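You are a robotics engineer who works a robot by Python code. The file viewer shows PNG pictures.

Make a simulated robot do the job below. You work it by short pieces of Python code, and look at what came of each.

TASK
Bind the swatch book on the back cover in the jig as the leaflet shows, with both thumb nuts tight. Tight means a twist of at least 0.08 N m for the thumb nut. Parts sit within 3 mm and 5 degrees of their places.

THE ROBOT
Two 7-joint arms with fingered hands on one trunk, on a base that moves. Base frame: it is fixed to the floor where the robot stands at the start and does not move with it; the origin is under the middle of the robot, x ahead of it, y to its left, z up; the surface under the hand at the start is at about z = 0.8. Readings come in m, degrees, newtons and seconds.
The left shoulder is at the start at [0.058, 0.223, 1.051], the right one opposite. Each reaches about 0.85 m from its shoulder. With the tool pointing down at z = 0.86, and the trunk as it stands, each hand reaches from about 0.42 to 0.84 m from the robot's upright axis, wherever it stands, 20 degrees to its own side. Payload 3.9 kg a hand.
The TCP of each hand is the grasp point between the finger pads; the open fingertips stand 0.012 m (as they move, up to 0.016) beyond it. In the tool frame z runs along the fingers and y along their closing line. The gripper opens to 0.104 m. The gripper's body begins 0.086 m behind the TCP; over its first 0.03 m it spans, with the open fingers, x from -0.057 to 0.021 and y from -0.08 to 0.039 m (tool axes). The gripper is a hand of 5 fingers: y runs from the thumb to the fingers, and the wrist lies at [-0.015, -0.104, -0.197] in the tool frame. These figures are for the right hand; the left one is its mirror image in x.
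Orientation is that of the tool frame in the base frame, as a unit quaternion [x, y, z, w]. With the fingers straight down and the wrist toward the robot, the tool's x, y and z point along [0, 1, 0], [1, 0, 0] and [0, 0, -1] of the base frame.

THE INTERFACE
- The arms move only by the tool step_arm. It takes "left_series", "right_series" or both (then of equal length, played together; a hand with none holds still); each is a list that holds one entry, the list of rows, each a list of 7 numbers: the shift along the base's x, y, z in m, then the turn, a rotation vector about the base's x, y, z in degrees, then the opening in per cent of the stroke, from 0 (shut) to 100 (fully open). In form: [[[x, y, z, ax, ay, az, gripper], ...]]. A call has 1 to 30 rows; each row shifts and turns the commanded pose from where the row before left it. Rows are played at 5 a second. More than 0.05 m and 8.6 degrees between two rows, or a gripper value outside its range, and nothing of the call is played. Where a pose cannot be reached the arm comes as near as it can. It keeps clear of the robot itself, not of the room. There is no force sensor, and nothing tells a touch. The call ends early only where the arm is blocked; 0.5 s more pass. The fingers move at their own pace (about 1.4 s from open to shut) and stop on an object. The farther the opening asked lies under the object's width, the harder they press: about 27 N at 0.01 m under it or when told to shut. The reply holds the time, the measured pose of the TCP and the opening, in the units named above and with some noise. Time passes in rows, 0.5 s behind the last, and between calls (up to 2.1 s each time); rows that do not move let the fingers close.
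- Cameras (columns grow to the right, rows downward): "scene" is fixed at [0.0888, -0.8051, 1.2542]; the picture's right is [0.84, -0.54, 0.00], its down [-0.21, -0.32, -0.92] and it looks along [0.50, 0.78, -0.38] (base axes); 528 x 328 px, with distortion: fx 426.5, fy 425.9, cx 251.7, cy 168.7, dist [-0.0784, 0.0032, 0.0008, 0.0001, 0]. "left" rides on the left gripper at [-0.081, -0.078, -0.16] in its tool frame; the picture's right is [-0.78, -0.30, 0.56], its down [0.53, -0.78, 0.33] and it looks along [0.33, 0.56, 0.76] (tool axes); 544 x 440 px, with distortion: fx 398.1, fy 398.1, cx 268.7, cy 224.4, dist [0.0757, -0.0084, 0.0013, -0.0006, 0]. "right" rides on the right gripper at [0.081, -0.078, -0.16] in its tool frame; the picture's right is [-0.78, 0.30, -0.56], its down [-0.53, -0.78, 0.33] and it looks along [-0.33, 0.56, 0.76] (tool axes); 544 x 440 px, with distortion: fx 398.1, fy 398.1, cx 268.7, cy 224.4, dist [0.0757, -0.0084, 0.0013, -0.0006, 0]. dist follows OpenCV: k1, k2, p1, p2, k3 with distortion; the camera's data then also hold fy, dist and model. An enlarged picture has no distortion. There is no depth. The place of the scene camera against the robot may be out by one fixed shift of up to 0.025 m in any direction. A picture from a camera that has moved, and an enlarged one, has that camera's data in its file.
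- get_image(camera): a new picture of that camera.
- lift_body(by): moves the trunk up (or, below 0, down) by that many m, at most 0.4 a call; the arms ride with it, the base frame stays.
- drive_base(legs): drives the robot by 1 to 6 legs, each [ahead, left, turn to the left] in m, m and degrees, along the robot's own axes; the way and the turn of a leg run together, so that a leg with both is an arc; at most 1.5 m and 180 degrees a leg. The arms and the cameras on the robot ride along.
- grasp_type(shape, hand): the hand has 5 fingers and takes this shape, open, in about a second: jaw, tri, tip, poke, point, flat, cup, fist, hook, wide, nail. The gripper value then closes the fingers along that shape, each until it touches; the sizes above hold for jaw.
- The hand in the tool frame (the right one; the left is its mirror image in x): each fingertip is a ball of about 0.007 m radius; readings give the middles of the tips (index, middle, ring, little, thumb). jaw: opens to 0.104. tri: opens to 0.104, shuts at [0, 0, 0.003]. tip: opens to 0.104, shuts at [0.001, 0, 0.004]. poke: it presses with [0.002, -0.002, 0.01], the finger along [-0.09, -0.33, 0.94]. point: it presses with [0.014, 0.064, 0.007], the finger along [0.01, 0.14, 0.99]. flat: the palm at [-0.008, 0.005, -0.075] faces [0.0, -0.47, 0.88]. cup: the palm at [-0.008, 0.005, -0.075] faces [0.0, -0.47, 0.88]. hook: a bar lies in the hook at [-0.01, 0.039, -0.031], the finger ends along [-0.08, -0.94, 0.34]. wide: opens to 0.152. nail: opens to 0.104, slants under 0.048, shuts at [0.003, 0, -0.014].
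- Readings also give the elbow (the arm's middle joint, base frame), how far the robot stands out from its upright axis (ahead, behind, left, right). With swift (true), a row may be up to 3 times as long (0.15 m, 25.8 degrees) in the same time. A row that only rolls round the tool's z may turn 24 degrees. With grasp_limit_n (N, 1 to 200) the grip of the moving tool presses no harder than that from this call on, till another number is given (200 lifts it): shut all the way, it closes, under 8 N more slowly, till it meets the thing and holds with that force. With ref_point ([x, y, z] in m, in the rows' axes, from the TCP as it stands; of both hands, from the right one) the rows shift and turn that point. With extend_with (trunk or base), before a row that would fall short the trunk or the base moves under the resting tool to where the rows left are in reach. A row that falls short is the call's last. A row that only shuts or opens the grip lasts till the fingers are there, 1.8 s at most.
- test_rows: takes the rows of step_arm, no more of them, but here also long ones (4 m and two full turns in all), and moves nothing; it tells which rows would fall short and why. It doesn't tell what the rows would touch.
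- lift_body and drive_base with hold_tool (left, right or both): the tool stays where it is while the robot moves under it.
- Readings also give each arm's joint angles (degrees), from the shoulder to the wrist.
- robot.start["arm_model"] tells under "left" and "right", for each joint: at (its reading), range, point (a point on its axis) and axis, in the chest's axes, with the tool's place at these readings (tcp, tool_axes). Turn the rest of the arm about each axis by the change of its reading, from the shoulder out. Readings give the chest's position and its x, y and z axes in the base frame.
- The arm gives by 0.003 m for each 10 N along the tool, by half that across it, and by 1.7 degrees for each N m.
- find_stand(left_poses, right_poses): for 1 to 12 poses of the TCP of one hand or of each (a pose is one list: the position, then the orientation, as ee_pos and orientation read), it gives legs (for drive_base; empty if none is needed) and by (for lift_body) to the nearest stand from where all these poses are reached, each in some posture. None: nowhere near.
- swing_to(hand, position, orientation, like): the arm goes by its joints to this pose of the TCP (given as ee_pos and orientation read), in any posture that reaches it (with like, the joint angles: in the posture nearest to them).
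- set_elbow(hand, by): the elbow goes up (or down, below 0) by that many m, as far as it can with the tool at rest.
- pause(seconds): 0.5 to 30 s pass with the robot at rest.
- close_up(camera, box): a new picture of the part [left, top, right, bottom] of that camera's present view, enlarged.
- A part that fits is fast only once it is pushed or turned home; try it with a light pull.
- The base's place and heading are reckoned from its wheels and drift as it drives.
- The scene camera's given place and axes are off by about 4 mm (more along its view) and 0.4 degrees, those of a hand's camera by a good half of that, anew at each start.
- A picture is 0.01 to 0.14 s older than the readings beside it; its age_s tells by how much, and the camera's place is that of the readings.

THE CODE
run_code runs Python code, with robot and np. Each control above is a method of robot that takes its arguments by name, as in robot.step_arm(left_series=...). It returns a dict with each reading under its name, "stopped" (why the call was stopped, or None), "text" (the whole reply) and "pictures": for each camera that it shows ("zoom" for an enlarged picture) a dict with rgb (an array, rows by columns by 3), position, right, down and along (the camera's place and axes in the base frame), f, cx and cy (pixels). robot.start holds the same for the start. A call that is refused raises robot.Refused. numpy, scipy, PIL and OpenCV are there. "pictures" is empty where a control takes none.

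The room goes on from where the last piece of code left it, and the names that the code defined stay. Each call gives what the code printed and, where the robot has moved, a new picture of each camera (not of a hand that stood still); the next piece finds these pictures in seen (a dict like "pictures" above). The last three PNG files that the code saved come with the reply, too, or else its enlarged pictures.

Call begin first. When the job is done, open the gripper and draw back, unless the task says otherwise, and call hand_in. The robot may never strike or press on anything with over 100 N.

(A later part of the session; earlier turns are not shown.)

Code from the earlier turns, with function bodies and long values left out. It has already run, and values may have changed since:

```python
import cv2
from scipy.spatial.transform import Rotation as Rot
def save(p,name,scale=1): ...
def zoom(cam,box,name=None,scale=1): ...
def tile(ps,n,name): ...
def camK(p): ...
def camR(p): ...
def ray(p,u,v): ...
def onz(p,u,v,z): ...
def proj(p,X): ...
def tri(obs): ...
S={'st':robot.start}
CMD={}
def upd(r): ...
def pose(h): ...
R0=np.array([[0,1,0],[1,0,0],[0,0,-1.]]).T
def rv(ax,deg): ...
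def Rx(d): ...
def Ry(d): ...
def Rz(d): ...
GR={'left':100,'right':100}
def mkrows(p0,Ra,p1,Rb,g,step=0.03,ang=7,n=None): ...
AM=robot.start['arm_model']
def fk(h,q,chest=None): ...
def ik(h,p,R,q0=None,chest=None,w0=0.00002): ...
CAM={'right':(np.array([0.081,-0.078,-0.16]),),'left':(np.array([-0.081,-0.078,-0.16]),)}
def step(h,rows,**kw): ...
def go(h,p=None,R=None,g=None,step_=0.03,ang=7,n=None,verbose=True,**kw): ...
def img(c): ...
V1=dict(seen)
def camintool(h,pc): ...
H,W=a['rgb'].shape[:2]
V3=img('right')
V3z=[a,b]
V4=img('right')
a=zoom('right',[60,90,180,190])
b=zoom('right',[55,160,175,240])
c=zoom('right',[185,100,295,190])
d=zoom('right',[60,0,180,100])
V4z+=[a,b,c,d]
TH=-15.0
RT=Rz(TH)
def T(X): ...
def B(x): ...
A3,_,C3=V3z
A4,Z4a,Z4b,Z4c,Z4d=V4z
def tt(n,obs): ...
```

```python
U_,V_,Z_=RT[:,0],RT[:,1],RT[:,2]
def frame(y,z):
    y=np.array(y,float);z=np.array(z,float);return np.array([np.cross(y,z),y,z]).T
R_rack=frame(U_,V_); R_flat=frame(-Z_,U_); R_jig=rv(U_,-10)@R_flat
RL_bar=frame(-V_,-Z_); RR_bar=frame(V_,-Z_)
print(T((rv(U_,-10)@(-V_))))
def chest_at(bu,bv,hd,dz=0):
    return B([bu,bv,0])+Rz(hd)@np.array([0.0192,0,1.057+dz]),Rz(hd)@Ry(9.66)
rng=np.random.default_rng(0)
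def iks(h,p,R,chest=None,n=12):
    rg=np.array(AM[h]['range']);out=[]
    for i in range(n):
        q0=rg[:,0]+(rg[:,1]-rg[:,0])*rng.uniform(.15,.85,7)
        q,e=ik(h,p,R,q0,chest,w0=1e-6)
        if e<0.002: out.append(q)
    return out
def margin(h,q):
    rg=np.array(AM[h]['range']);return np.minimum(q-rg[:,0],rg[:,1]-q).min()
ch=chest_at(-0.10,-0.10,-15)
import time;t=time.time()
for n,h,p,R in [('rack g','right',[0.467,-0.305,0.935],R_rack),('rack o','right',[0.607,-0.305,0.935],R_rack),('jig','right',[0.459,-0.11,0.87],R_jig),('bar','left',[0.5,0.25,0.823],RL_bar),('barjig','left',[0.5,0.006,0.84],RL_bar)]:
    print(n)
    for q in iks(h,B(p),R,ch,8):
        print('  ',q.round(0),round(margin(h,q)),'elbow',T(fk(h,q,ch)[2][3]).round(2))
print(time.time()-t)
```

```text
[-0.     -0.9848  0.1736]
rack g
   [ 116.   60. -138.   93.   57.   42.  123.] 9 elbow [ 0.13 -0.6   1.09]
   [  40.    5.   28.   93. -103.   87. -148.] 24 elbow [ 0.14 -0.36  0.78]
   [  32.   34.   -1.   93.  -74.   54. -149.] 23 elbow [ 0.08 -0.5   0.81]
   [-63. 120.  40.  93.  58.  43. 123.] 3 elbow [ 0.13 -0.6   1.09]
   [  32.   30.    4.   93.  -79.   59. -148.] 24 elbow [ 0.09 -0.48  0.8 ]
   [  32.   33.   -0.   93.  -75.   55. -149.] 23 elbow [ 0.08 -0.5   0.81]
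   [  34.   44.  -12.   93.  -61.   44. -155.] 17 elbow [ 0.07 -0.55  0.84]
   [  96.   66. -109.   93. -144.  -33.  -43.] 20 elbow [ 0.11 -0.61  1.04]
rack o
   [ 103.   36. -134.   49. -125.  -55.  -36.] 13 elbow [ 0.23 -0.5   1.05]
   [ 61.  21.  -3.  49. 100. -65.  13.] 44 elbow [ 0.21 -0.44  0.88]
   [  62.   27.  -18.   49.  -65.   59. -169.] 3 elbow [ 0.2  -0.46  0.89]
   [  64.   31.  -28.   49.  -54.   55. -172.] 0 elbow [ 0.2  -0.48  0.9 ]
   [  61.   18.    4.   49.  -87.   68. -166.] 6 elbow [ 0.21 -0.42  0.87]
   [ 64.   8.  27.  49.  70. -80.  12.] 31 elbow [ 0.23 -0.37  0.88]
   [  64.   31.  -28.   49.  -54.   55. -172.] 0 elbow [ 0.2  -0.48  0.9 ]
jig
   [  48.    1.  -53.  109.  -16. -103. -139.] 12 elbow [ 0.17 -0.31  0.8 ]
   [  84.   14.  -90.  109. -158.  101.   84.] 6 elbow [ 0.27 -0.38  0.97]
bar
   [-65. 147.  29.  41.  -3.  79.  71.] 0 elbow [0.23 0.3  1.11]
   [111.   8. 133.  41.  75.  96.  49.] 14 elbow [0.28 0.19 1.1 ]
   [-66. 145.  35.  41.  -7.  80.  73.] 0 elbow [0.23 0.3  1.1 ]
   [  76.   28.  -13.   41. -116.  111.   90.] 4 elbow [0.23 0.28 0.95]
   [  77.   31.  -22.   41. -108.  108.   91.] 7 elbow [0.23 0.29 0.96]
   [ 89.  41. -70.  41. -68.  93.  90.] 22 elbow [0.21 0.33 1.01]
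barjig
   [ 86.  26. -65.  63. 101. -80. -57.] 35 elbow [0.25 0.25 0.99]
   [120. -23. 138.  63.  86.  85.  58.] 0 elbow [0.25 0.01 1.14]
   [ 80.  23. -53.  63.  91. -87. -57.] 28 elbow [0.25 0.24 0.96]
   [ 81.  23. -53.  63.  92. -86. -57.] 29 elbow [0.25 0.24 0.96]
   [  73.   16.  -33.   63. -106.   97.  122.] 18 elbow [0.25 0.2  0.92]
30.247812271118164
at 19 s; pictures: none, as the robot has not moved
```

```python
_M={}
for h in ['left','right']:
    m=AM[h];ax=np.array(m['axis']);ax/=np.linalg.norm(ax,axis=1)[:,None]
    Ks=np.array([[[0,-a[2],a[1]],[a[2],0,-a[0]],[-a[1],a[0],0]] for a in ax])
    U,_,Vt=np.linalg.svd(np.array(m['tool_axes']).T)
    _M[h]=dict(ax=ax,K=Ks,K2=Ks@Ks,pt=np.array(m['point']),at=np.array(m['at']),tcp=np.array(m['tcp']),R=U@Vt,rg=np.array(m['range']))
I3=np.eye(3)
def fk2(h,q):
    m=_M[h];d=np.radians(q-m['at']);Rs=I3+np.sin(d)[:,None,None]*m['K']+(1-np.cos(d))[:,None,None]*m['K2']
    R=I3;t=np.zeros(3);pts=np.zeros((7,3));axs=np.zeros((7,3))
    for i in range(7):
        p=m['pt'][i];pts[i]=R@p+t;axs[i]=R@m['ax'][i];R=R@Rs[i];t=pts[i]-R@p
    return R@m['tcp']+t,R@m['R'],pts,axs
def curchest():
    s=S['st'];U,_,Vt=np.linalg.svd(np.array(s['chest axes']).T);return np.array(s['chest position']),U@Vt
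def ik2(h,p,R,q0,chest=None,it=60,ns=0.0):
    cp,cR=chest or curchest();pt=cR.T@(p-cp);Rt=cR.T@R;rg=_M[h]['rg'];q=np.clip(np.array(q0,float),rg[:,0],rg[:,1])
    mid=rg.mean(1);half=(rg[:,1]-rg[:,0])/2
    for k in range(it):
        a,b,pts,axs=fk2(h,q)
        e=np.r_[pt-a,0.2*cv2.Rodrigues(Rt@b.T)[0][:,0]]
        J=np.r_[np.cross(axs,a-pts).T,0.2*axs.T]
        Ji=J.T@np.linalg.inv(J@J.T+1e-4*np.eye(6))
        dq=np.degrees(Ji@e)
        if ns and k<it-6:
            x=(q-mid)/half;dq+=(np.eye(7)-Ji@J)@(-ns*x**5)
        elif np.linalg.norm(e)<2e-4: break
        dq*=min(1,20/max(1e-9,np.abs(dq).max()));q=np.clip(q+dq,rg[:,0],rg[:,1])
    return q,np.linalg.norm(e)
def joints(h,q,chest=None):
    cp,cR=chest or curchest();return fk2(h,np.array(q,float))[2]@cR.T+cp
def iks(h,p,R,chest=None,n=12,ns=10):
    rg=_M[h]['rg'];out=[]
    for i in range(n):
        q,e=ik2(h,p,R,rg[:,0]+(rg[:,1]-rg[:,0])*rng.uniform(.1,.9,7),chest,ns=ns)
        if e<0.002 and not any(np.abs(q-o).max()<15 for o in out): out.append(q)
    return sorted(out,key=lambda q:-margin(h,q))
t=time.time()
for bu,bv,hd,dz in [(-0.10,-0.10,-15,0),(-0.10,-0.10,-15,0.1),(-0.10,0.0,-15,0.1),(-0.13,-0.03,-15,0.05)]:
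  ch=chest_at(bu,bv,hd,dz);print('==',bu,bv,hd,dz)
  for a in [0,20]:
    for n,h,p,R in [('rack o','right',[0.607,-0.305,0.935],R_rack@Ry(-a)),('jig','right',[0.459,-0.11,0.87],R_jig@Ry(-a))]:
        for q in iks(h,B(p),R,ch,12)[:2]:
            print(a,n,'z',T(R[:,2]).round(2),q.round(0),round(margin(h,q)),'elbow',T(joints(h,q,ch)[3]).round(2))
print(time.time()-t)
```

```text
== -0.1 -0.1 -15 0
0 rack o z [-0.  1.  0.] [ 61.  22.  -6.  49. 103. -64.  13.] 45 elbow [ 0.21 -0.44  0.88]
0 rack o z [-0.  1.  0.] [  99.   39. -122.   49. -137.  -52.  -32.] 25 elbow [ 0.22 -0.51  1.04]
0 jig z [ 1. -0. -0.] [ 110.    8. -115.  109. -139.   86.  107.] 25 elbow [ 0.28 -0.35  1.1 ]
0 jig z [ 1. -0. -0.] [ 30. -17. -35. 109. 144.  91.  17.] 6 elbow [ 0.08 -0.21  0.77]
20 rack o z [ 0.    0.94 -0.34] [ 65.  24.  -8.  56.  84. -68.  18.] 47 elbow [ 0.22 -0.45  0.9 ]
20 rack o z [ 0.    0.94 -0.34] [ 107.   42. -121.   56.   16.   40.  159.] 13 elbow [ 0.21 -0.53  1.07]
20 jig z [ 0.94  0.34 -0.06] [  97.   25. -101.  117.   31.  -76. -101.] 27 elbow [ 0.26 -0.44  1.03]
20 jig z [ 0.94  0.34 -0.06] [  99.   25. -102.  117. -148.   76.   80.] 16 elbow [ 0.26 -0.44  1.04]
== -0.1 -0.1 -15 0.1
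0 rack o z [-0.  1.  0.] [  84.   30. -119.   30. -135.  -62.  -34.] 28 elbow [ 0.24 -0.47  1.06]
0 rack o z [-0.  1.  0.] [ 62.  18.  -0.  30. 104. -68.  -7.] 28 elbow [ 0.22 -0.42  0.98]
0 jig z [ 1. -0. -0.] [  82.   12. -105.  101.   17.  -91.  -84.] 24 elbow [ 0.27 -0.37  1.05]
0 jig z [ 1. -0. -0.] [ 68.  14. -89. 101.   6. -94. -99.] 21 elbow [ 0.23 -0.38  0.98]
20 rack o z [ 0.    0.94 -0.34] [ 60.  24. -14.  46.  94. -62.   3.] 44 elbow [ 0.2  -0.45  0.98]
20 rack o z [ 0.    0.94 -0.34] [ 60.  17.   2.  46.  79. -69.   3.] 40 elbow [ 0.21 -0.42  0.97]
20 jig z [ 0.94  0.34 -0.06] [  74.   25.  -93.  110.   13.  -74. -109.] 34 elbow [ 0.23 -0.44  1.02]
20 jig z [ 0.94  0.34 -0.06] [  86.   23. -107.  110. -163.   71.   83.] 1 elbow [ 0.26 -0.43  1.07]
== -0.1 0.0 -15 0.1
0 jig z [ 1. -0. -0.] [  78.   30. -101.  113.   11.  -86.  -90.] 29 elbow [ 0.23 -0.37  1.04]
0 jig z [ 1. -0. -0.] [  46.   26.  -63.  113.   -7.  -88. -121.] 27 elbow [ 0.14 -0.35  0.91]
20 rack o z [ 0.    0.94 -0.34] [ 86.  23. 127.   8. 137.  78. 153.] 6 elbow [ 0.24 -0.36  1.07]
20 rack o z [ 0.    0.94 -0.34] [ 83.  30. -89.   8.  -6.  70. 157.] 6 elbow [ 0.24 -0.37  1.07]
20 jig z [ 0.94  0.34 -0.06] [  66.   43.  -84.  117.   13.  -66. -118.] 27 elbow [ 0.17 -0.43  1.01]
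20 jig z [ 0.94  0.34 -0.06] [ 14. -16.  -4. 117.  -5. -73. 153.] 7 elbow [ 0.   -0.13  0.84]
== -0.13 -0.03 -15 0.05
0 jig z [ 1. -0. -0.] [ 79.  26. -91. 109.  16. -89. -99.] 26 elbow [ 0.21 -0.37  0.99]
0 jig z [ 1. -0. -0.] [ 101.   21. -116.  109. -152.   81.  102.] 12 elbow [ 0.24 -0.35  1.1 ]
20 jig z [ 0.94  0.34 -0.06] [  82.   37.  -92.  114.   23.  -67. -114.] 30 elbow [ 0.19 -0.43  1.02]
20 jig z [ 0.94  0.34 -0.06] [  82.   37.  -91.  114. -157.   68.   66.] 7 elbow [ 0.19 -0.43  1.02]
5.492526054382324
at 19 s; pictures: none, as the robot has not moved
```

```python
r=go('right',[0.40,-0.44,1.06],R0)
r=upd(robot.drive_base(legs=[[-0.11,-0.064,0],[0,0,-15.2]]));CMD.clear();print(r['text'])
r=upd(robot.lift_body(by=0.05));print(r['text'])
```

```text
right at [ 0.4005 -0.4403  1.0623] err [ 0.0005 -0.0003  0.0023] [0.  0.  0.2] open 0.1037 q [-2.0, 91.7, 51.4, 110.9, 92.2, -92.4, 22.2]
clock: 22.9
left_ee_pos: [0.3917, 0.0316, 1.0508]
left_orientation: [0.794, 0.607, -0.001, 0.001]
left_opening: 0.1037
left_shape: jaw
left_fingertips: [[-0.0063, 0.0579, 0.0029], [0.0108, 0.0586, 0.0038], [0.0277, 0.0602, -0.0008], [0.0432, 0.0571, -0.019], [0.0001, -0.0596, 0.0013]]
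left_joint angles: [115.4, 56.6, -69.0, 118.9, 81.6, -98.2, 59.8]
left_elbow: [0.2539, 0.3438, 1.115]
right_ee_pos: [0.1646, -0.5923, 1.0612]
right_orientation: [0.794, 0.608, 0.002, 0.0]
right_opening: 0.1037
right_shape: jaw
right_fingertips: [[0.0062, 0.0582, 0.0027], [-0.0109, 0.0586, 0.0039], [-0.0284, 0.0583, 0.0001], [-0.0435, 0.0562, -0.0189], [0.0009, -0.0589, 0.0016]]
right_joint angles: [-2.0, 91.7, 51.4, 110.8, 92.2, -92.3, 22.0]
right_elbow: [-0.18, -0.6121, 1.0756]
trunk travel left (down, up): [-0.178, 0.214]
robot x, y, heading: [-0.1128, -0.0646, -15.3]
stands out: [0.534, 0.423, 0.558, 0.614]
chest position: [-0.0903, -0.0671, 1.0597]
chest axes: [[0.9519, -0.2591, -0.1635], [0.2628, 0.9649, 0.0006], [0.1576, -0.0435, 0.9865]]
clock: 24.1
left_ee_pos: [0.3944, 0.0321, 1.0992]
left_orientation: [0.795, 0.607, -0.003, 0.0]
left_opening: 0.1037
left_shape: jaw
left_fingertips: [[-0.0063, 0.0579, 0.0029], [0.0108, 0.0586, 0.0038], [0.0277, 0.0602, -0.0008], [0.0432, 0.0571, -0.019], [0.0001, -0.0596, 0.0013]]
left_joint angles: [91.9, 48.4, -46.2, 116.1, 70.8, -110.2, 54.3]
left_elbow: [0.2684, 0.3108, 1.1054]
right_ee_pos: [0.1641, -0.5924, 1.1102]
right_orientation: [0.793, 0.609, 0.0, -0.001]
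right_opening: 0.1037
right_shape: jaw
right_fingertips: [[0.0062, 0.0582, 0.0027], [-0.0109, 0.0586, 0.0039], [-0.0284, 0.0583, 0.0001], [-0.0435, 0.0562, -0.0189], [0.0009, -0.0589, 0.0016]]
right_joint angles: [15.9, 97.6, 22.1, 108.6, 95.1, -83.5, 21.3]
right_elbow: [-0.2082, -0.6013, 1.1605]
trunk travel left (down, up): [-0.228, 0.164]
robot x, y, heading: [-0.1128, -0.0646, -15.3]
stands out: [0.534, 0.404, 0.536, 0.615]
chest position: [-0.1084, -0.0627, 1.1119]
chest axes: [[0.9604, -0.2611, -0.0969], [0.2624, 0.9649, 0.0009], [0.0933, -0.0263, 0.9953]]
at 24 s; pictures: scene, right, left
```

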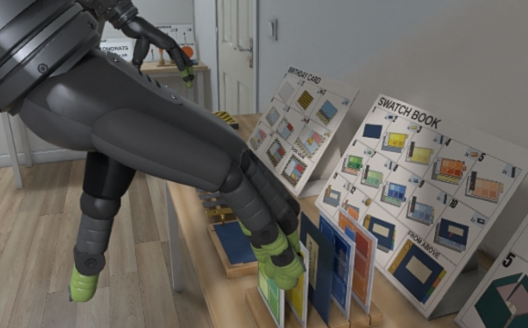

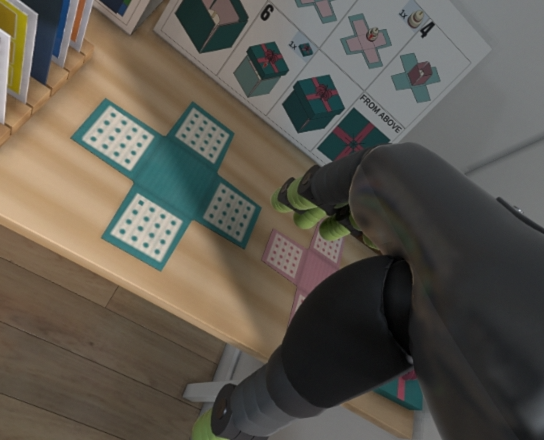

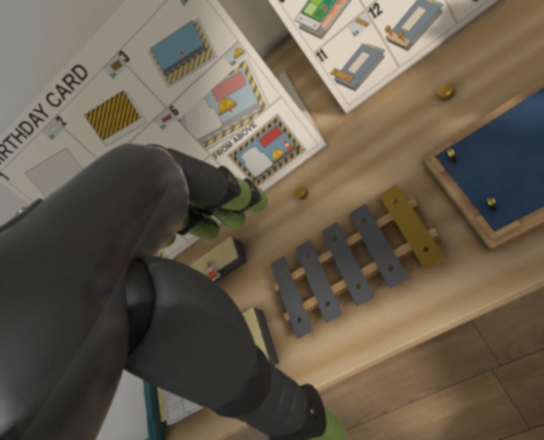

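```python
r=go('right',[0.26,-0.53,1.08],Rz(-33)@R0)
ims=[]
def shape(h,s):
    r=upd(robot.grasp_type(shape=s,hand=h));GR[h]=100;return r
def grip(h,g,**kw):
    r=step(h,[[0,0,0,0,0,0,g]],**kw);return r
FT={}
for s in ['jaw','tri','tip','nail']:
    shape('right',s)
    for g in [100,40,25,15,3]:
        r=grip('right',g)
        FT[s,g]=np.array(r['right_fingertips'])
        print(s,g,r['right_opening'],r['right_fingertips'])
        if g in(25,3):
            ims.append(img('scene'))
tile(ims[:4],2,'t1.png');tile(ims[4:],2,'t2.png')
```

```text
right at [ 0.2603 -0.5289  1.0809] err [0.0003 0.0011 0.0009] [-0.1 -0.2 -0. ] open 0.1037 q [-9.7, 125.6, 26.4, 110.7, 93.1, -62.6, 59.4]
jaw 100 0.1037 [[0.0062, 0.0582, 0.0027], [-0.0109, 0.0586, 0.0039], [-0.0284, 0.0583, 0.0001], [-0.0435, 0.0562, -0.0189], [0.0009, -0.0589, 0.0016]]
jaw 40 0.0398 [[0.0057, 0.0272, 0.0038], [-0.0109, 0.0276, 0.0045], [-0.0265, 0.0293, 0.0005], [-0.0421, 0.0291, -0.0119], [0.0001, -0.0283, 0.0032]]
jaw 25 0.0257 [[0.006, 0.0189, 0.0034], [-0.0108, 0.0208, 0.0039], [-0.0268, 0.021, -0.0002], [-0.0429, 0.0229, -0.0118], [-0.0004, -0.0196, 0.0031]]
jaw 15 0.0147 [[0.0061, 0.015, 0.0038], [-0.0109, 0.0151, 0.0039], [-0.0262, 0.0161, -0.0001], [-0.0426, 0.0186, -0.0117], [-0.0005, -0.0152, 0.0026]]
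jaw 3 0.003 [[0.0066, 0.0081, 0.0038], [-0.0114, 0.0084, 0.0049], [-0.0266, 0.0083, 0.0], [-0.0428, 0.0114, -0.0127], [-0.0001, -0.0097, 0.0028]]
tri 100 0.1026 [[0.0085, 0.0597, 0.0029], [-0.0091, 0.0591, 0.0045], [-0.0244, -0.007, -0.0546], [-0.0356, -0.0081, -0.0611], [-0.0004, -0.0591, 0.0025]]
tri 40 0.0415 [[0.009, 0.0268, 0.0048], [-0.0091, 0.0285, 0.0044], [-0.0255, -0.0075, -0.0568], [-0.0372, -0.0077, -0.0617], [-0.0001, -0.0289, 0.0031]]
tri 25 0.0246 [[0.0083, 0.0196, 0.0034], [-0.0085, 0.0185, 0.0043], [-0.0255, -0.0075, -0.0568], [-0.0361, -0.0079, -0.0631], [0.0, -0.0177, 0.0023]]
tri 15 0.014 [[0.0076, 0.0153, 0.0044], [-0.0093, 0.0152, 0.0037], [-0.0245, -0.0077, -0.0556], [-0.0379, -0.0078, -0.0617], [-0.0006, -0.0165, 0.0029]]
tri 3 0.0027 [[0.0083, 0.0091, 0.0039], [-0.0085, 0.0087, 0.0034], [-0.0245, -0.0077, -0.0556], [-0.0379, -0.0078, -0.0617], [0.0, -0.0096, 0.0031]]
tip 100 0.0967 [[0.0, 0.0554, 0.0034], [-0.0093, -0.004, -0.0462], [-0.0245, -0.0077, -0.0556], [-0.0379, -0.0078, -0.0617], [0.0, -0.0589, 0.0017]]
tip 40 0.042 [[0.0, 0.0276, 0.0039], [-0.0093, -0.004, -0.0462], [-0.0245, -0.0077, -0.0556], [-0.0379, -0.0078, -0.0617], [-0.0003, -0.0294, 0.0024]]
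tip 25 0.0224 [[0.0001, 0.0183, 0.0033], [-0.0093, -0.004, -0.0462], [-0.0247, -0.0071, -0.0563], [-0.0357, -0.0081, -0.0624], [-0.0001, -0.0182, 0.0023]]
tip 15 0.0128 [[0.0015, 0.0145, 0.0043], [-0.0093, -0.004, -0.0462], [-0.0247, -0.0071, -0.0563], [-0.0357, -0.0081, -0.0624], [0.0004, -0.0153, 0.003]]
tip 3 0.0044 [[0.0022, 0.0035, 0.0027], [-0.0087, -0.0044, -0.0499], [-0.0245, -0.007, -0.0569], [-0.0357, -0.0079, -0.0629], [-0.0001, -0.0074, 0.0022]]
nail 100 0.0956 [[-0.0005, 0.0565, 0.0032], [-0.0087, -0.0039, -0.0464], [-0.025, -0.0064, -0.0551], [-0.0363, -0.0077, -0.062], [0.0002, -0.0593, 0.0023]]
nail 40 0.0417 [[0.0017, 0.0283, -0.0145], [-0.0087, -0.0039, -0.0464], [-0.025, -0.0064, -0.0551], [-0.0363, -0.0077, -0.062], [0.0014, -0.0278, -0.0149]]
nail 25 0.0259 [[0.0022, 0.0193, -0.0145], [-0.0087, -0.0039, -0.0464], [-0.025, -0.0064, -0.0551], [-0.0363, -0.0077, -0.062], [0.0011, -0.0213, -0.0151]]
nail 15 0.015 [[0.003, 0.0146, -0.0144], [-0.0087, -0.0039, -0.0464], [-0.0247, -0.0068, -0.0559], [-0.0363, -0.0077, -0.062], [0.0015, -0.0152, -0.0155]]
nail 3 0.0038 [[0.0039, 0.0074, -0.0152], [-0.0081, -0.0041, -0.0488], [-0.0249, -0.0082, -0.0548], [-0.0363, -0.0077, -0.062], [0.0029, -0.0082, -0.0155]]
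at 53 s; pictures: scene, right, t1.png, t2.png
```

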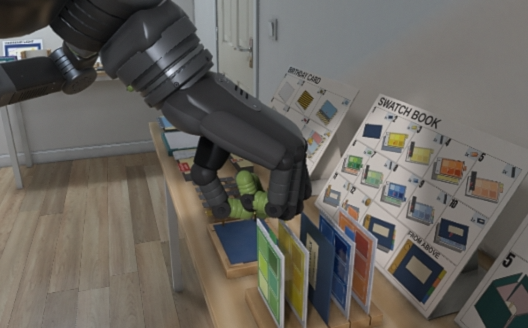

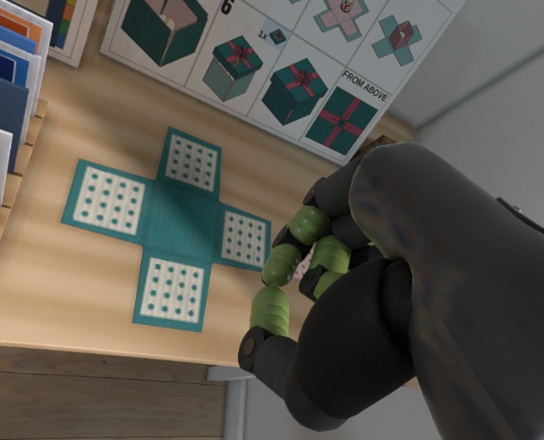

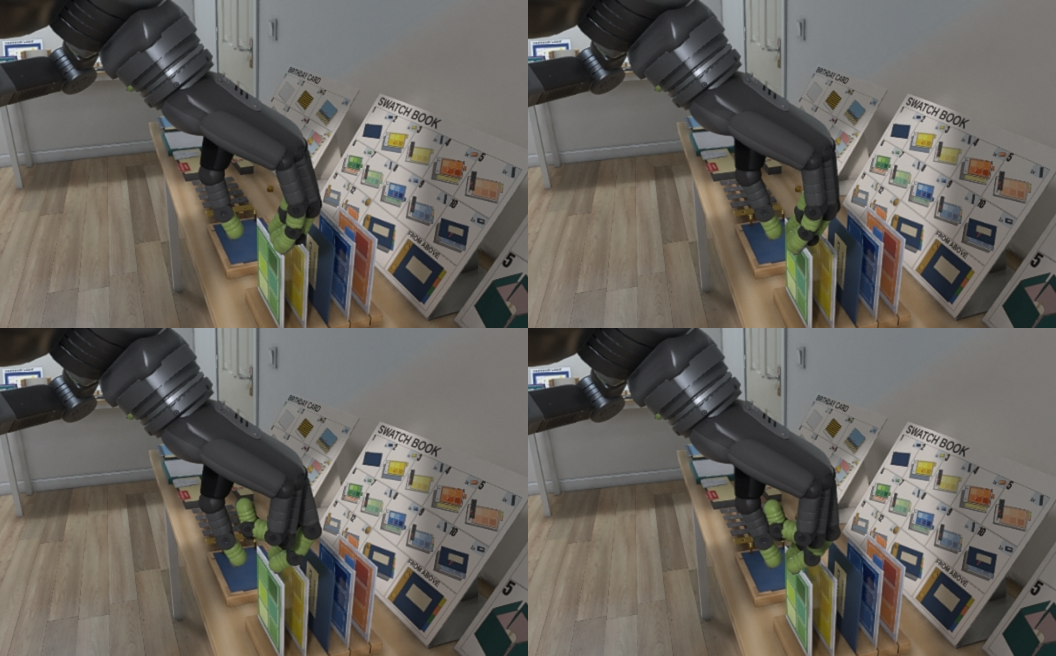

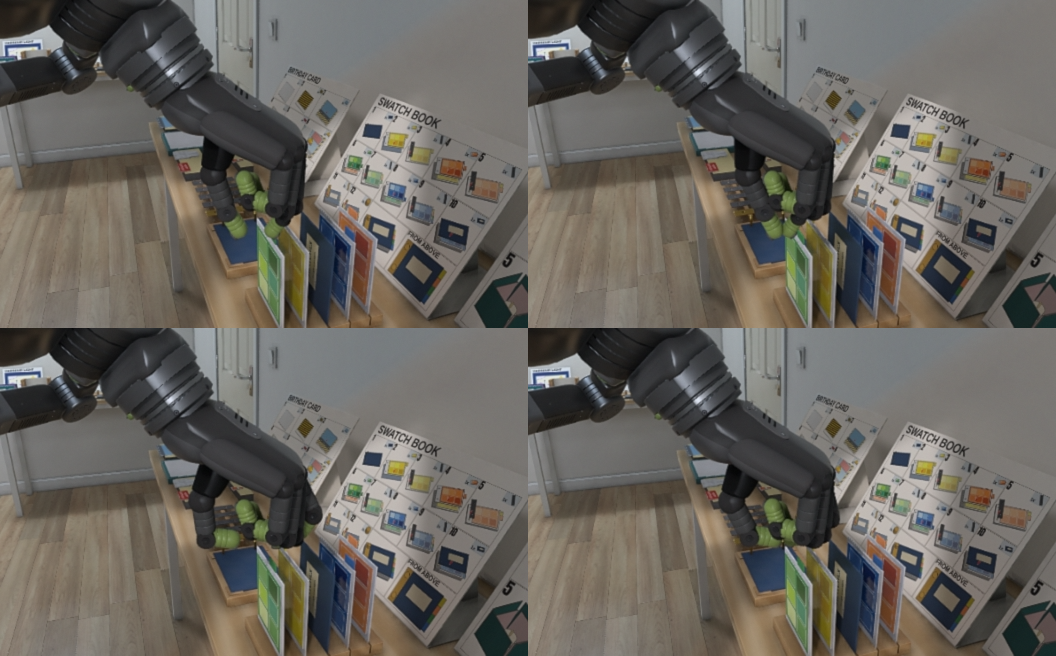

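```python
shape('right','tri')
pt=np.array([0.26,-0.53,1.10]);sc=np.array([0.0888,-0.8051,1.2542])
x=pt-sc;x/=np.linalg.norm(x);y=np.cross(x,[0,0,1.]);y/=np.linalg.norm(y)
Rp=np.array([x,y,np.cross(x,y)]).T
r=go('right',pt,Rp)
def profile(label):
    p,R=pose('right');c=proj(img('scene'),p+R@[0,0,-0.03])[0]
    z=zoom('scene',[max(0,c[0]-110),c[1]-68,c[0]+110,c[1]+68])
    # warp to tool y-z plane, 4px/mm
    ys,zs=np.meshgrid(np.arange(-70,70,0.25),np.arange(-75,20,0.25))
    X=p+np.c_[np.zeros(ys.size),ys.ravel(),zs.ravel()]*1e-3@R.T
    uv=proj(z,X).reshape(*ys.shape,2).astype(np.float32)
    im=cv2.remap(z['rgb'],uv[...,0],uv[...,1],cv2.INTER_LINEAR)
    im=np.clip(im*1.4,0,255).astype(np.uint8)
    for k in range(-70,70,10): im[:,(k+70)*4]=(255,0,0) if k==0 else (200,200,255)
    for k in range(-70,20,10): im[(k+75)*4,:]=(255,0,0) if k==0 else (200,200,255)
    cv2.putText(im,label,(5,20),0,0.7,(255,255,0),2)
    return im
ims=[]
for s,gs in [('tri',[16,3]),('jaw',[16,3]),('tip',[30]),('nail',[30])]:
    shape('right',s)
    for g in gs:
        grip('right',g);robot.pause(seconds=0.5);ims.append(profile(f'{s} {g}'))
tile(ims,2,'t1.png')
```

```text
right at [ 0.2592 -0.5285  1.1005] err [-0.0008  0.0015  0.0005] [-0.2 -0.2 -0.1] open 0.0977 q [-17.2, 139.0, 33.6, 108.8, 87.4, -77.6, 56.9]
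at 74 s; pictures: scene, right, t1.png
```

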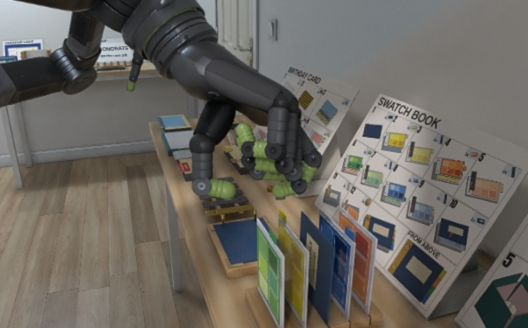

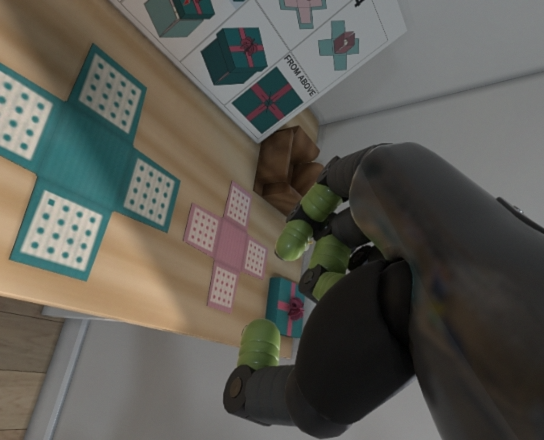

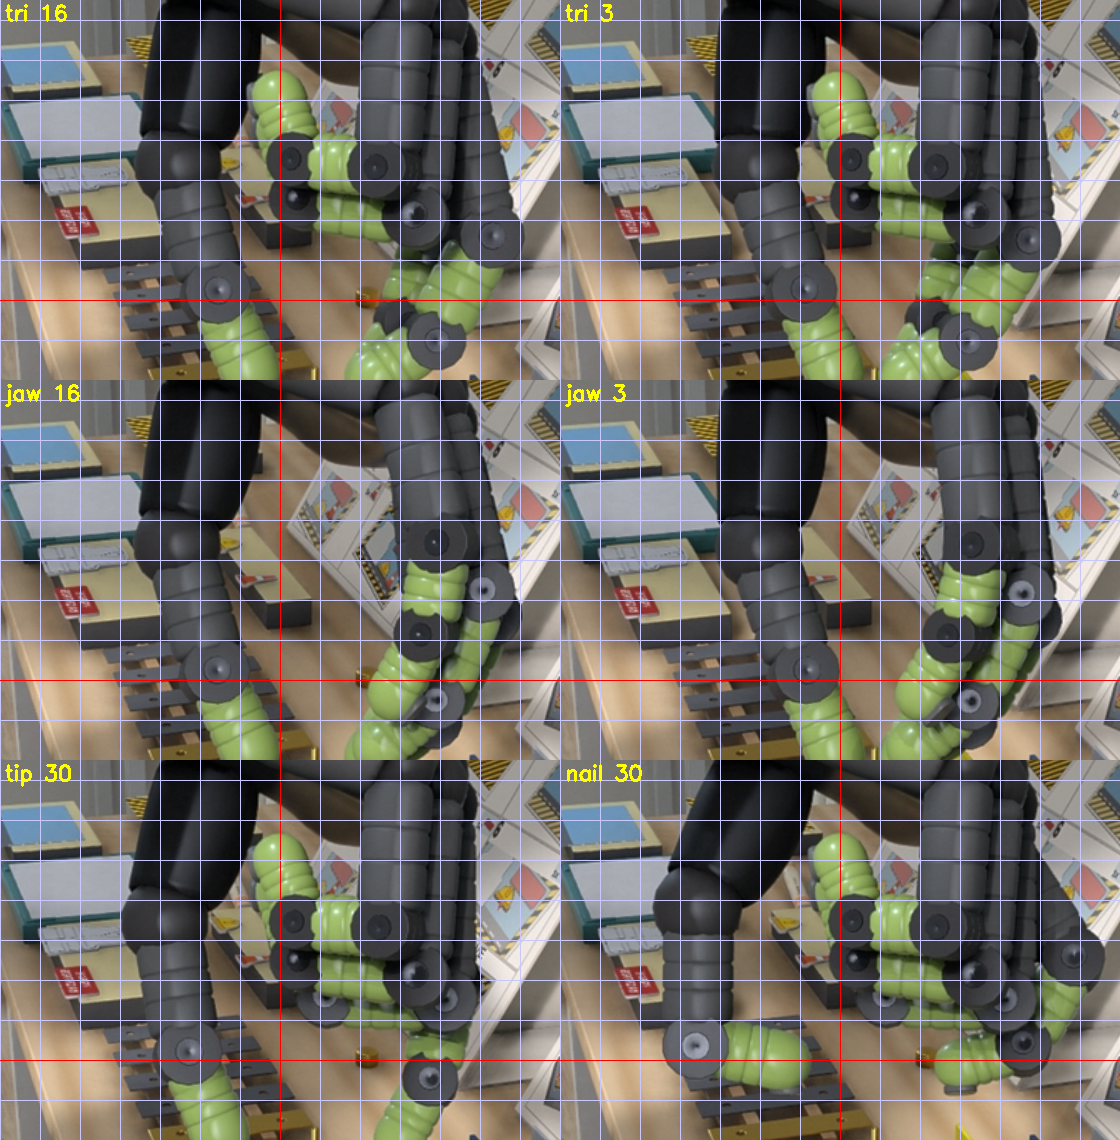

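```python
shape('right','tri');grip('right',20)
CAMN={'right':(np.array([0.081,-0.078,-0.16]),CAM['right'][1]),'left':(np.array([-0.081,-0.078,-0.16]),CAM['left'][1])}
R0T=RT@R0
def lookpose(h,target,R,d,px=None):
    px=px or ((150,200) if h=='right' else (400,200))
    w=np.array([(px[0]-268.7)/398.1,(px[1]-224.4)/398.1,1]);w/=np.linalg.norm(w)
    c=np.array(target)-d*(R@CAMN[h][1]@w)
    return c-R@CAMN[h][0]
tgt=B([0.58,0.04,0.82])
cands=[]
q=np.array(S['st']['right_joint angles'])
for yaw,tu,tv,d in [(0,0,0,0.38),(30,0,0,0.38),(60,0,0,0.40),(60,-20,0,0.38),(30,0,-25,0.36),(0,0,-30,0.36),(-20,0,-15,0.38),(0,20,0,0.40),(40,20,-20,0.42)]:
    R=rv(U_,tu)@rv(V_,tv)@Rz(yaw)@R0T;p=lookpose('right',tgt,R,d)
    q,e=ik2('right',p,R,q,ns=5)
    print(yaw,tu,tv,T(p).round(3),'cam',T(p+R@CAMN['right'][0]).round(2),q.round(0),round(e,4));cands.append((p,R))
```

```text
0 0 0 [ 0.471 -0.016  0.99 ] cam [0.39 0.07 1.15] [-66. 147.  82.  93.  69. -80.  87.] 0.2297
30 0 0 [ 0.513 -0.063  0.99 ] cam [ 0.41 -0.03  1.15] [-66. 147.  79.  82.  84. -56.  40.] 0.1537
60 0 0 [ 0.568 -0.091  1.007] cam [ 0.46 -0.12  1.17] [-66. 147.  76.  58. 122. -55. -24.] 0.1934
60 -20 0 [ 0.574 -0.017  1.021] cam [0.46 0.01 1.18] [-66. 147.  82.  57. 101. -71.  -7.] 0.3343
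30 0 -25 [ 0.463 -0.059  0.934] cam [ 0.3  -0.03  1.03] [-66. 147.  68. 111.  31. -59.  83.] 0.1224
0 0 -30 [ 0.418 -0.017  0.902] cam [0.27 0.06 1.  ] [ -66.  147.   66.  122.   27. -102.  126.] 0.2856
-20 0 -15 [0.418 0.025 0.952] cam [0.33 0.13 1.1 ] [ -66.  147.   79.  110.   58. -104.  134.] 0.3234
0 20 0 [ 0.461 -0.075  0.977] cam [ 0.38 -0.05  1.16] [-65. 147.  74. 101.  70. -54.  93.] 0.0687
40 20 -20 [ 0.449 -0.134  0.937] cam [ 0.29 -0.16  1.05] [-60. 141.  50. 115.   7. -26. 109.] 0.0
at 77 s; pictures: scene, right
```

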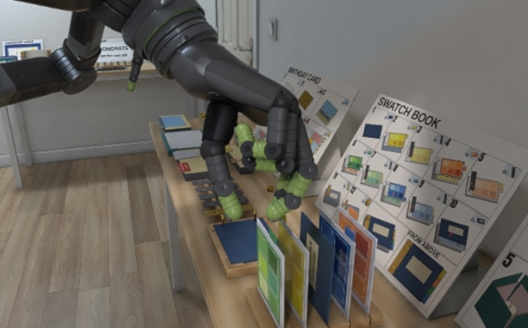

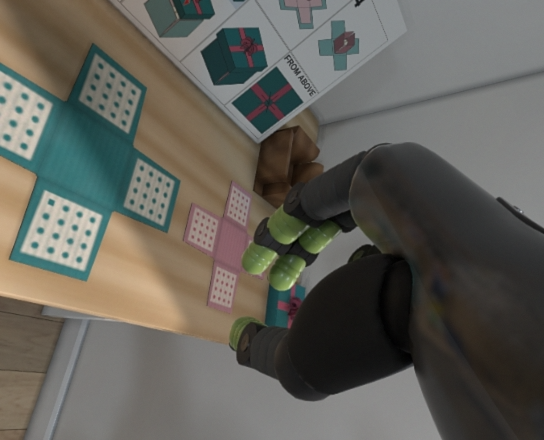

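```python
q=np.array([85,25,-65,80,95,-80,20.])
for p,R in cands:
    q,e=ik2('right',p,R,q,ns=5);print(T(p).round(3),q.round(0),round(e,4),T(joints('right',q)[3]).round(2))
p=B([0.36,-0.30,1.10])
q,e=ik2('right',p,R0T,[85,25,-65,80,95,-80,20.],ns=5);print(q,e)
def swing(h,p,R,like=None):
    kw={} if like is None else dict(like=[float(x) for x in like])
    r=upd(robot.swing_to(hand=h,position=[float(x) for x in p],orientation=[float(x) for x in Rot.from_matrix(R).as_quat()],**kw))
    CMD[h]=(np.array(p,float),R.copy())
    if r['stopped']: print('STOPPED',r['stopped']);CMD.pop(h)
    a,b=pose(h);print(h,'at',T(a),'err',(a-p).round(4),np.degrees(Rot.from_matrix(b@R.T).as_rotvec()).round(1),'q',S['st'][h+'_joint angles'])
    return r
```

```text
[ 0.471 -0.016  0.99 ] [106.   5. -89.  81.  64. -84.  77.] 0.0 [ 0.27 -0.32  1.17]
[ 0.513 -0.063  0.99 ] [100.  16. -82.  77.  72. -68.  33.] 0.0 [ 0.27 -0.38  1.13]
[ 0.568 -0.091  1.007] [ 97.   8. -69.  44.  92. -72. -26.] 0.0 [ 0.28 -0.34  1.13]
[ 0.574 -0.017  1.021] [107. -22. -76.   4.  85. -79. -37.] 0.0253 [ 0.24 -0.17  1.17]
[ 0.463 -0.059  0.934] [ 136.  -23.  -85.    2.   75.  -88. -130.] 0.6343 [ 0.17 -0.16  1.3 ]
[ 0.418 -0.017  0.902] [ 170.  -23.  -50.    2.  110. -102. -172.] 0.905 [ 0.02 -0.17  1.4 ]
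[0.418 0.025 0.952] [ 170.  -23.  -82.    2.   79. -113. -172.] 0.8173 [ 0.03 -0.16  1.39]
[ 0.461 -0.075  0.977] [ 170.  -23.  -79.    2.   81.  -77. -172.] 0.8813 [ 0.03 -0.16  1.39]
[ 0.449 -0.134  0.937] [ 151.  -23.  -71.    2.   89.  -95. -160.] 0.7618 [ 0.11 -0.16  1.35]
[119.3332  56.0503 -80.3704 117.8845  82.9582 -91.9928  60.9737] 1.601535110071838e-05
at 77 s; pictures: none, as the robot has not moved
```

```python
r=swing('right',p,R0T,like=[95,45,-60,115,80,-95,50]);print(r['text'])
```

```text
right at [ 0.3594 -0.2995  1.0999] err [-0.0005  0.0007 -0.0001] [ 0.2 -0.  -0.1] q [102.6, 52.1, -59.3, 118.2, 76.9, -103.5, 59.6]
clock: 82.0
left_ee_pos: [0.3933, 0.0331, 1.1005]
left_orientation: [0.794, 0.607, -0.002, 0.002]
left_opening: 0.1037
left_shape: jaw
left_fingertips: [[-0.0063, 0.0579, 0.0029], [0.0108, 0.0586, 0.0038], [0.0277, 0.0602, -0.0008], [0.0432, 0.0571, -0.019], [0.0001, -0.0596, 0.0013]]
left_joint angles: [92.4, 48.4, -46.3, 116.1, 71.1, -110.3, 54.4]
left_elbow: [0.266, 0.3105, 1.1111]
right_ee_pos: [0.2696, -0.3823, 1.0999]
right_orientation: [0.794, 0.608, 0.001, -0.001]
right_opening: 0.0204
right_shape: tri
right_fingertips: [[0.0085, 0.0174, 0.004], [-0.0095, 0.0169, 0.0037], [-0.0253, -0.0067, -0.055], [-0.0363, -0.0079, -0.0619], [0.0002, -0.0184, 0.0033]]
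right_joint angles: [102.6, 52.1, -59.3, 118.2, 76.9, -103.5, 59.6]
right_elbow: [0.0122, -0.5797, 1.1438]
trunk travel left (down, up): [-0.228, 0.164]
robot x, y, heading: [-0.1128, -0.0646, -15.3]
stands out: [0.535, 0.404, 0.537, 0.546]
chest position: [-0.1081, -0.0624, 1.1117]
chest axes: [[0.9603, -0.2611, -0.0987], [0.2624, 0.965, 0.0], [0.0952, -0.0259, 0.9951]]
at 82 s; pictures: scene, right
```

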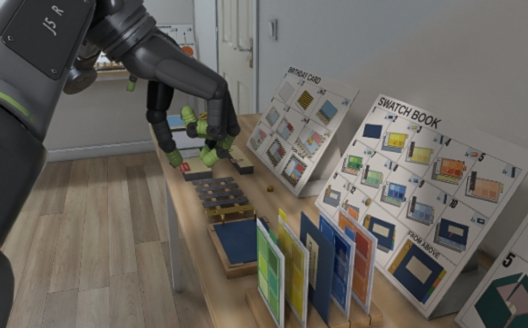

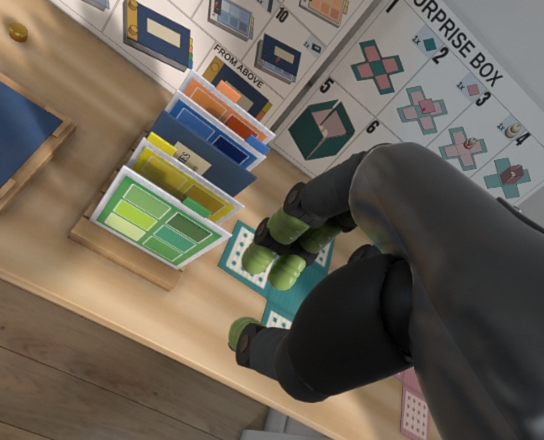

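```python
def test(h,p,R):
    p0,Ra=CMD.get(h) or pose(h)
    rows=mkrows(p0,Ra,p,R,GR[h])[:30]
    r=robot.test_rows(**{h+'_series':[rows]});ok=r['text'].startswith('every row')
    if not ok: print('TEST:',r['text'][:400])
    return ok
def sgo(h,p,R,**kw):
    if test(h,p,R): return go(h,p,R,**kw)
shape('left','tip');grip('left',30)
sgo('left',B([0.36,0.30,1.10]),R0T)
CAL={'right':[],'left':[]}
def capture(h):
    upd(robot.pause(seconds=0.7))
    boxes=[[0,0,272,220],[272,0,544,220],[0,220,272,440] if h=='right' else [272,220,544,440]]
    v=dict(full=img(h),z=[zoom(h,b) for b in boxes],pose=pose(h),q=S['st'][h+'_joint angles']);CAL[h].append(v);return v
capture('right')
for yaw,tu,tv,tp in [(0,0,0,[0.46,-0.14,1.03]),(0,0,0,[0.47,-0.02,0.99]),(30,0,0,[0.51,-0.06,0.99]),(60,0,0,[0.56,-0.10,1.01]),(35,0,-25,[0.46,-0.06,0.96]),(0,0,-20,[0.44,-0.04,0.96]),(0,20,0,[0.46,-0.08,1.0]),(30,-15,10,[0.48,-0.06,1.02])]:
    R=rv(U_,tu)@rv(V_,tv)@Rz(yaw)@R0T
    if sgo('right',B(tp),R): capture('right')
tile([v['full'] for v in CAL['right']],3,'t1.png')
```

```text
left at [0.4251 0.1959 1.1007] err [-0.0003 -0.0007  0.0007] [ 0.1 -0.1 -0.3] open 0.031 q [89.9, 74.2, -45.8, 108.7, 80.7, -95.9, 29.6]
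right at [ 0.4061 -0.2532  1.0297] err [-0.002   0.0011 -0.0003] [ 0.1 -0.1 -0.1] open 0.0204 q [97.9, 23.6, -71.4, 97.1, 59.0, -96.1, 66.6]
right at [ 0.4503 -0.1392  0.9897] err [ 0.0015  0.0018 -0.0003] [ 0.1 -0.1 -0.1] open 0.0204 q [97.3, 4.7, -77.7, 81.6, 53.9, -92.2, 72.4]
right at [ 0.4782 -0.188   0.9907] err [0.0011 0.002  0.0007] [-0.   0.3  0.1] open 0.0204 q [93.8, 14.2, -72.3, 77.6, 65.3, -74.8, 31.9]
right at [ 0.5142 -0.2407  1.0105] err [-0.0008  0.0008  0.0005] [-0.1  0.1  0.2] open 0.0204 q [94.9, 10.3, -63.0, 49.8, 86.3, -75.7, -23.6]
right at [ 0.4283 -0.1746  0.9596] err [-0.0005  0.0024 -0.0004] [-0.  -0.2 -0. ] open 0.0204 q [83.3, 23.7, -76.5, 109.4, 30.4, -71.1, 46.9]
right at [ 0.4139 -0.153   0.9602] err [-0.0008 -0.0005  0.0002] [0.2 0.  0.1] open 0.0204 q [79.8, 9.7, -73.4, 106.3, 19.8, -101.1, 76.8]
right at [ 0.4238 -0.1954  0.9998] err [ 0.0002  0.0009 -0.0002] [-0.1  0.   0.1] open 0.0204 q [76.9, 18.0, -51.9, 99.9, 46.4, -92.0, 68.4]
right at [ 0.4478 -0.1832  1.0205] err [-0.0003 -0.001   0.0005] [ 0.1 -0.1  0. ] open 0.0204 q [95.0, 1.3, -61.4, 65.1, 59.2, -100.1, 23.6]
at 108 s; pictures: scene, right, left, t1.png
```

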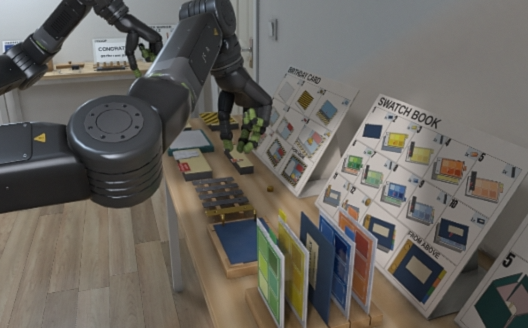

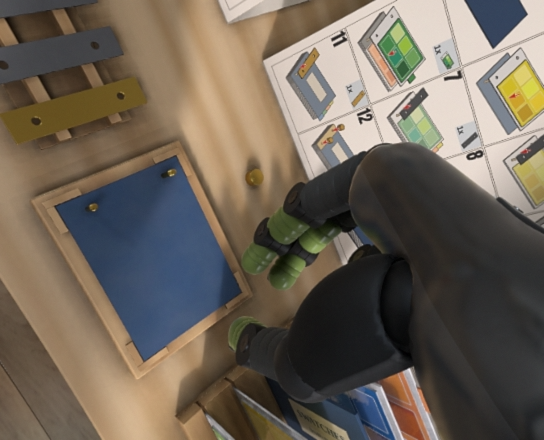

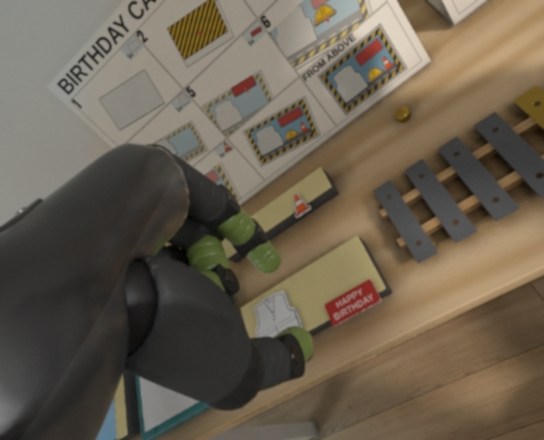

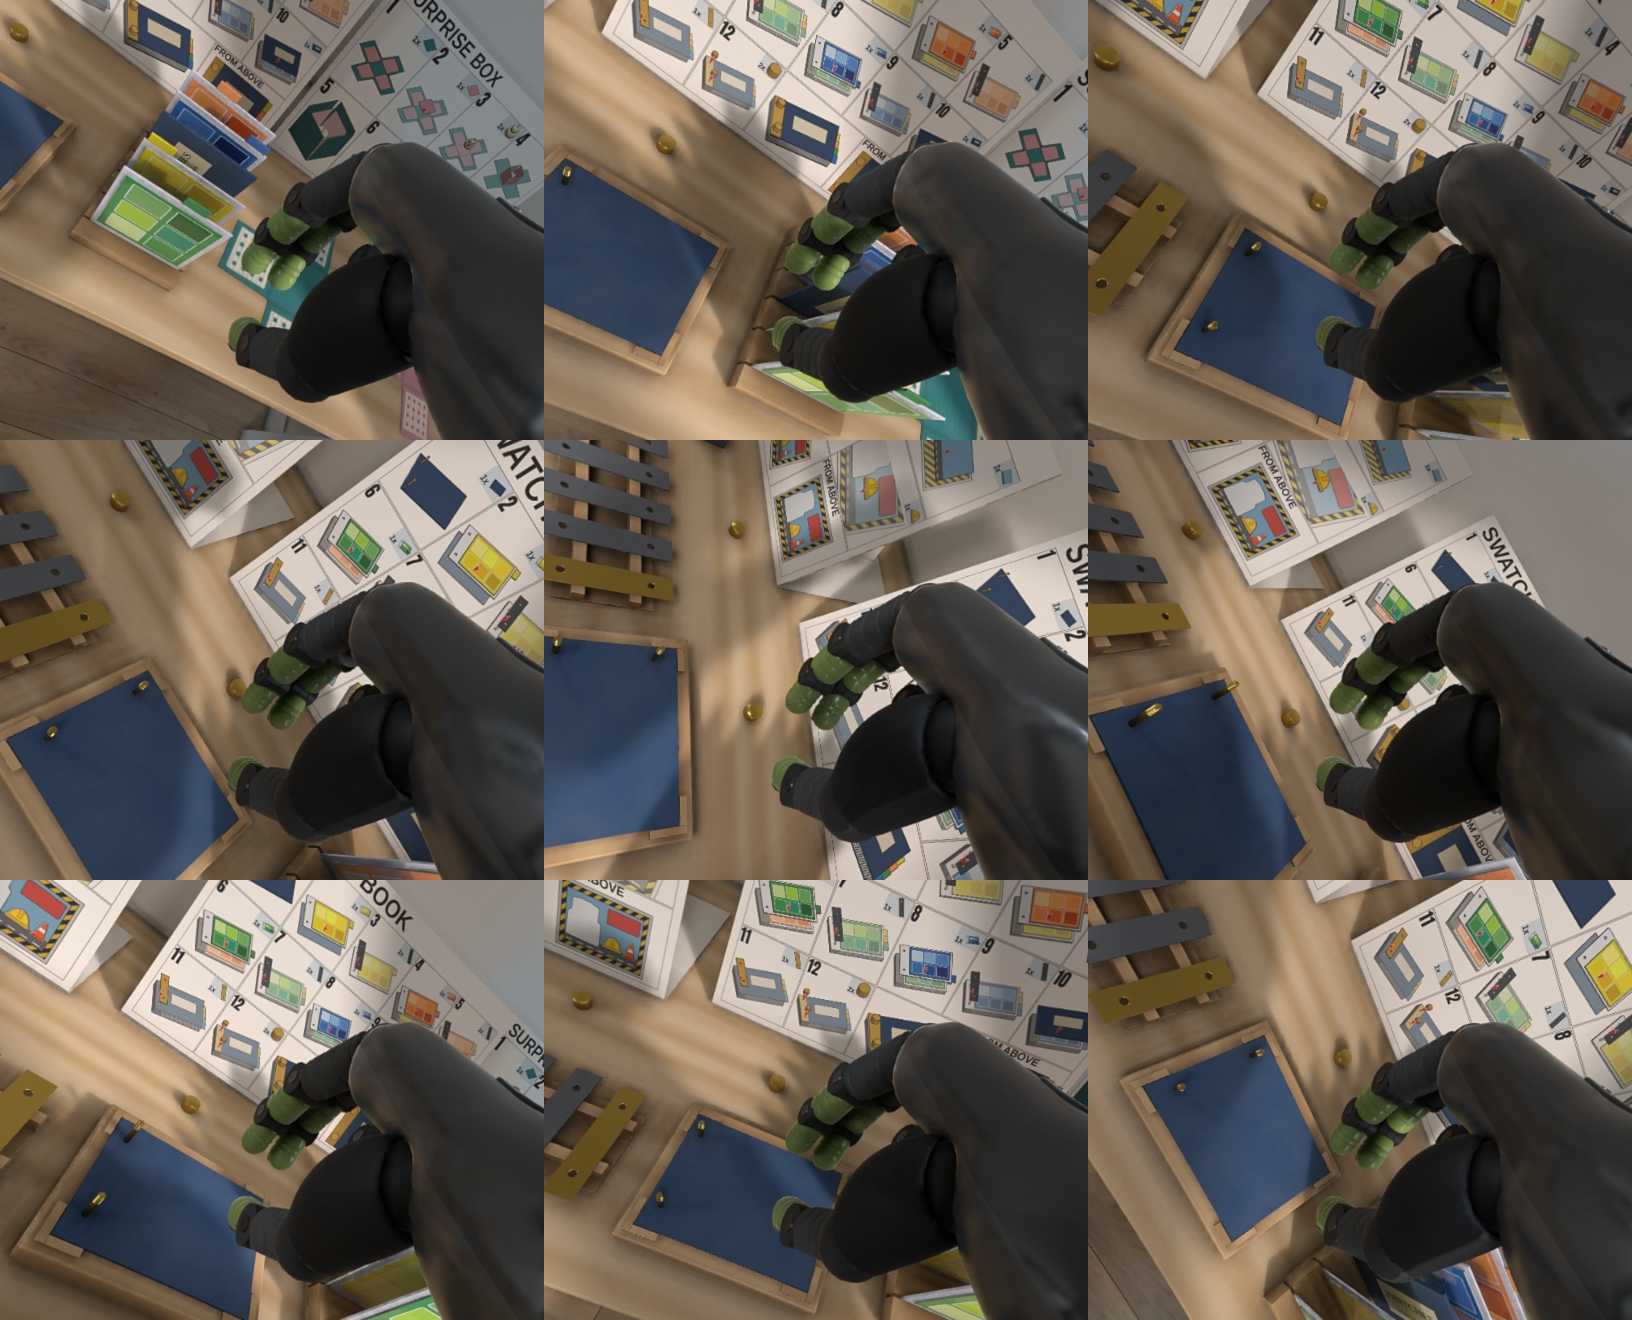

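```python
sgo('right',B([0.42,-0.16,1.08]),R0T)
sgo('right',B([0.34,-0.36,1.10]),R0T)
for yaw,tu,tv,tp in [(0,0,0,[0.46,0.16,1.02]),(0,0,0,[0.47,0.03,0.99]),(-30,0,0,[0.51,0.08,0.99]),(-60,0,0,[0.56,0.14,1.0]),(-85,0,0,[0.52,0.12,0.98]),(-35,0,-25,[0.46,0.08,0.96]),(0,0,-20,[0.44,0.04,0.96]),(0,-20,0,[0.46,0.08,1.0]),(-30,15,10,[0.48,0.06,1.02])]:
    R=rv(U_,tu)@rv(V_,tv)@Rz(yaw)@R0T
    if sgo('left',B(tp),R): capture('left')
tile([v['full'] for v in CAL['left']],3,'t1.png')
```

```text
right at [ 0.3633 -0.2632  1.0814] err [-0.001   0.0001  0.0014] [ 0.2 -0.  -0.1] open 0.0204 q [104.7, 27.7, -69.1, 103.2, 67.2, -101.5, 68.6]
right at [ 0.2363 -0.4367  1.1024] err [ 0.0011 -0.001   0.0024] [ 0.2 -0.  -0.1] open 0.0204 q [101.3, 63.8, -57.1, 120.1, 80.7, -100.2, 51.6]
left at [0.4854 0.0332 1.0195] err [-0.0003 -0.0023 -0.0005] [ 0.2 -0.1 -0.3] open 0.031 q [86.8, 50.3, -58.3, 104.0, 62.0, -90.8, 45.4]
left at [ 0.4617 -0.094   0.9896] err [-0.     -0.0013 -0.0004] [ 0.2 -0.1 -0.3] open 0.031 q [87.3, 32.6, -64.5, 101.5, 53.3, -94.5, 58.7]
left at [ 0.5136 -0.0558  0.9899] err [ 0.0003 -0.0011 -0.0001] [ 0.1 -0.1 -0.2] open 0.031 q [84.8, 38.8, -58.8, 87.8, 70.9, -77.9, 13.5]
left at [ 0.5769 -0.0117  0.9993] err [-0.0003 -0.002  -0.0007] [-0.   0.1  0.2] open 0.031 q [89.7, 31.1, -53.5, 51.9, 89.6, -85.1, -41.7]
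left at [ 0.5336 -0.0178  0.9794] err [ 0.0003  0.0009 -0.0006] [-0.  -0.2  0.1] open 0.031 q [88.3, 30.6, -54.9, 52.6, 98.9, -94.0, -61.9]
left at [ 0.4652 -0.0428  0.9583] err [ 0.0002 -0.001  -0.0017] [ 0.1 -0.2  0.2] open 0.031 q [64.2, 52.5, -51.6, 119.1, 44.6, -60.7, 21.9]
left at [ 0.4366 -0.0759  0.9602] err [ 0.0012 -0.0007  0.0002] [ 0.1 -0.2  0.2] open 0.031 q [64.2, 35.9, -52.8, 124.0, 21.9, -94.7, 60.1]
left at [ 0.4644 -0.0421  1.0005] err [-0.0006 -0.0003  0.0005] [ 0.1  0.2 -0.1] open 0.031 q [66.6, 39.5, -34.6, 106.3, 57.8, -90.6, 51.1]
left at [ 0.4801 -0.0673  1.0199] err [ 0.0009 -0.001  -0.0001] [ 0.   0.2 -0.2] open 0.031 q [87.8, 24.4, -51.7, 81.6, 61.0, -105.5, 13.0]
at 134 s; pictures: scene, right, left, t1.png
```

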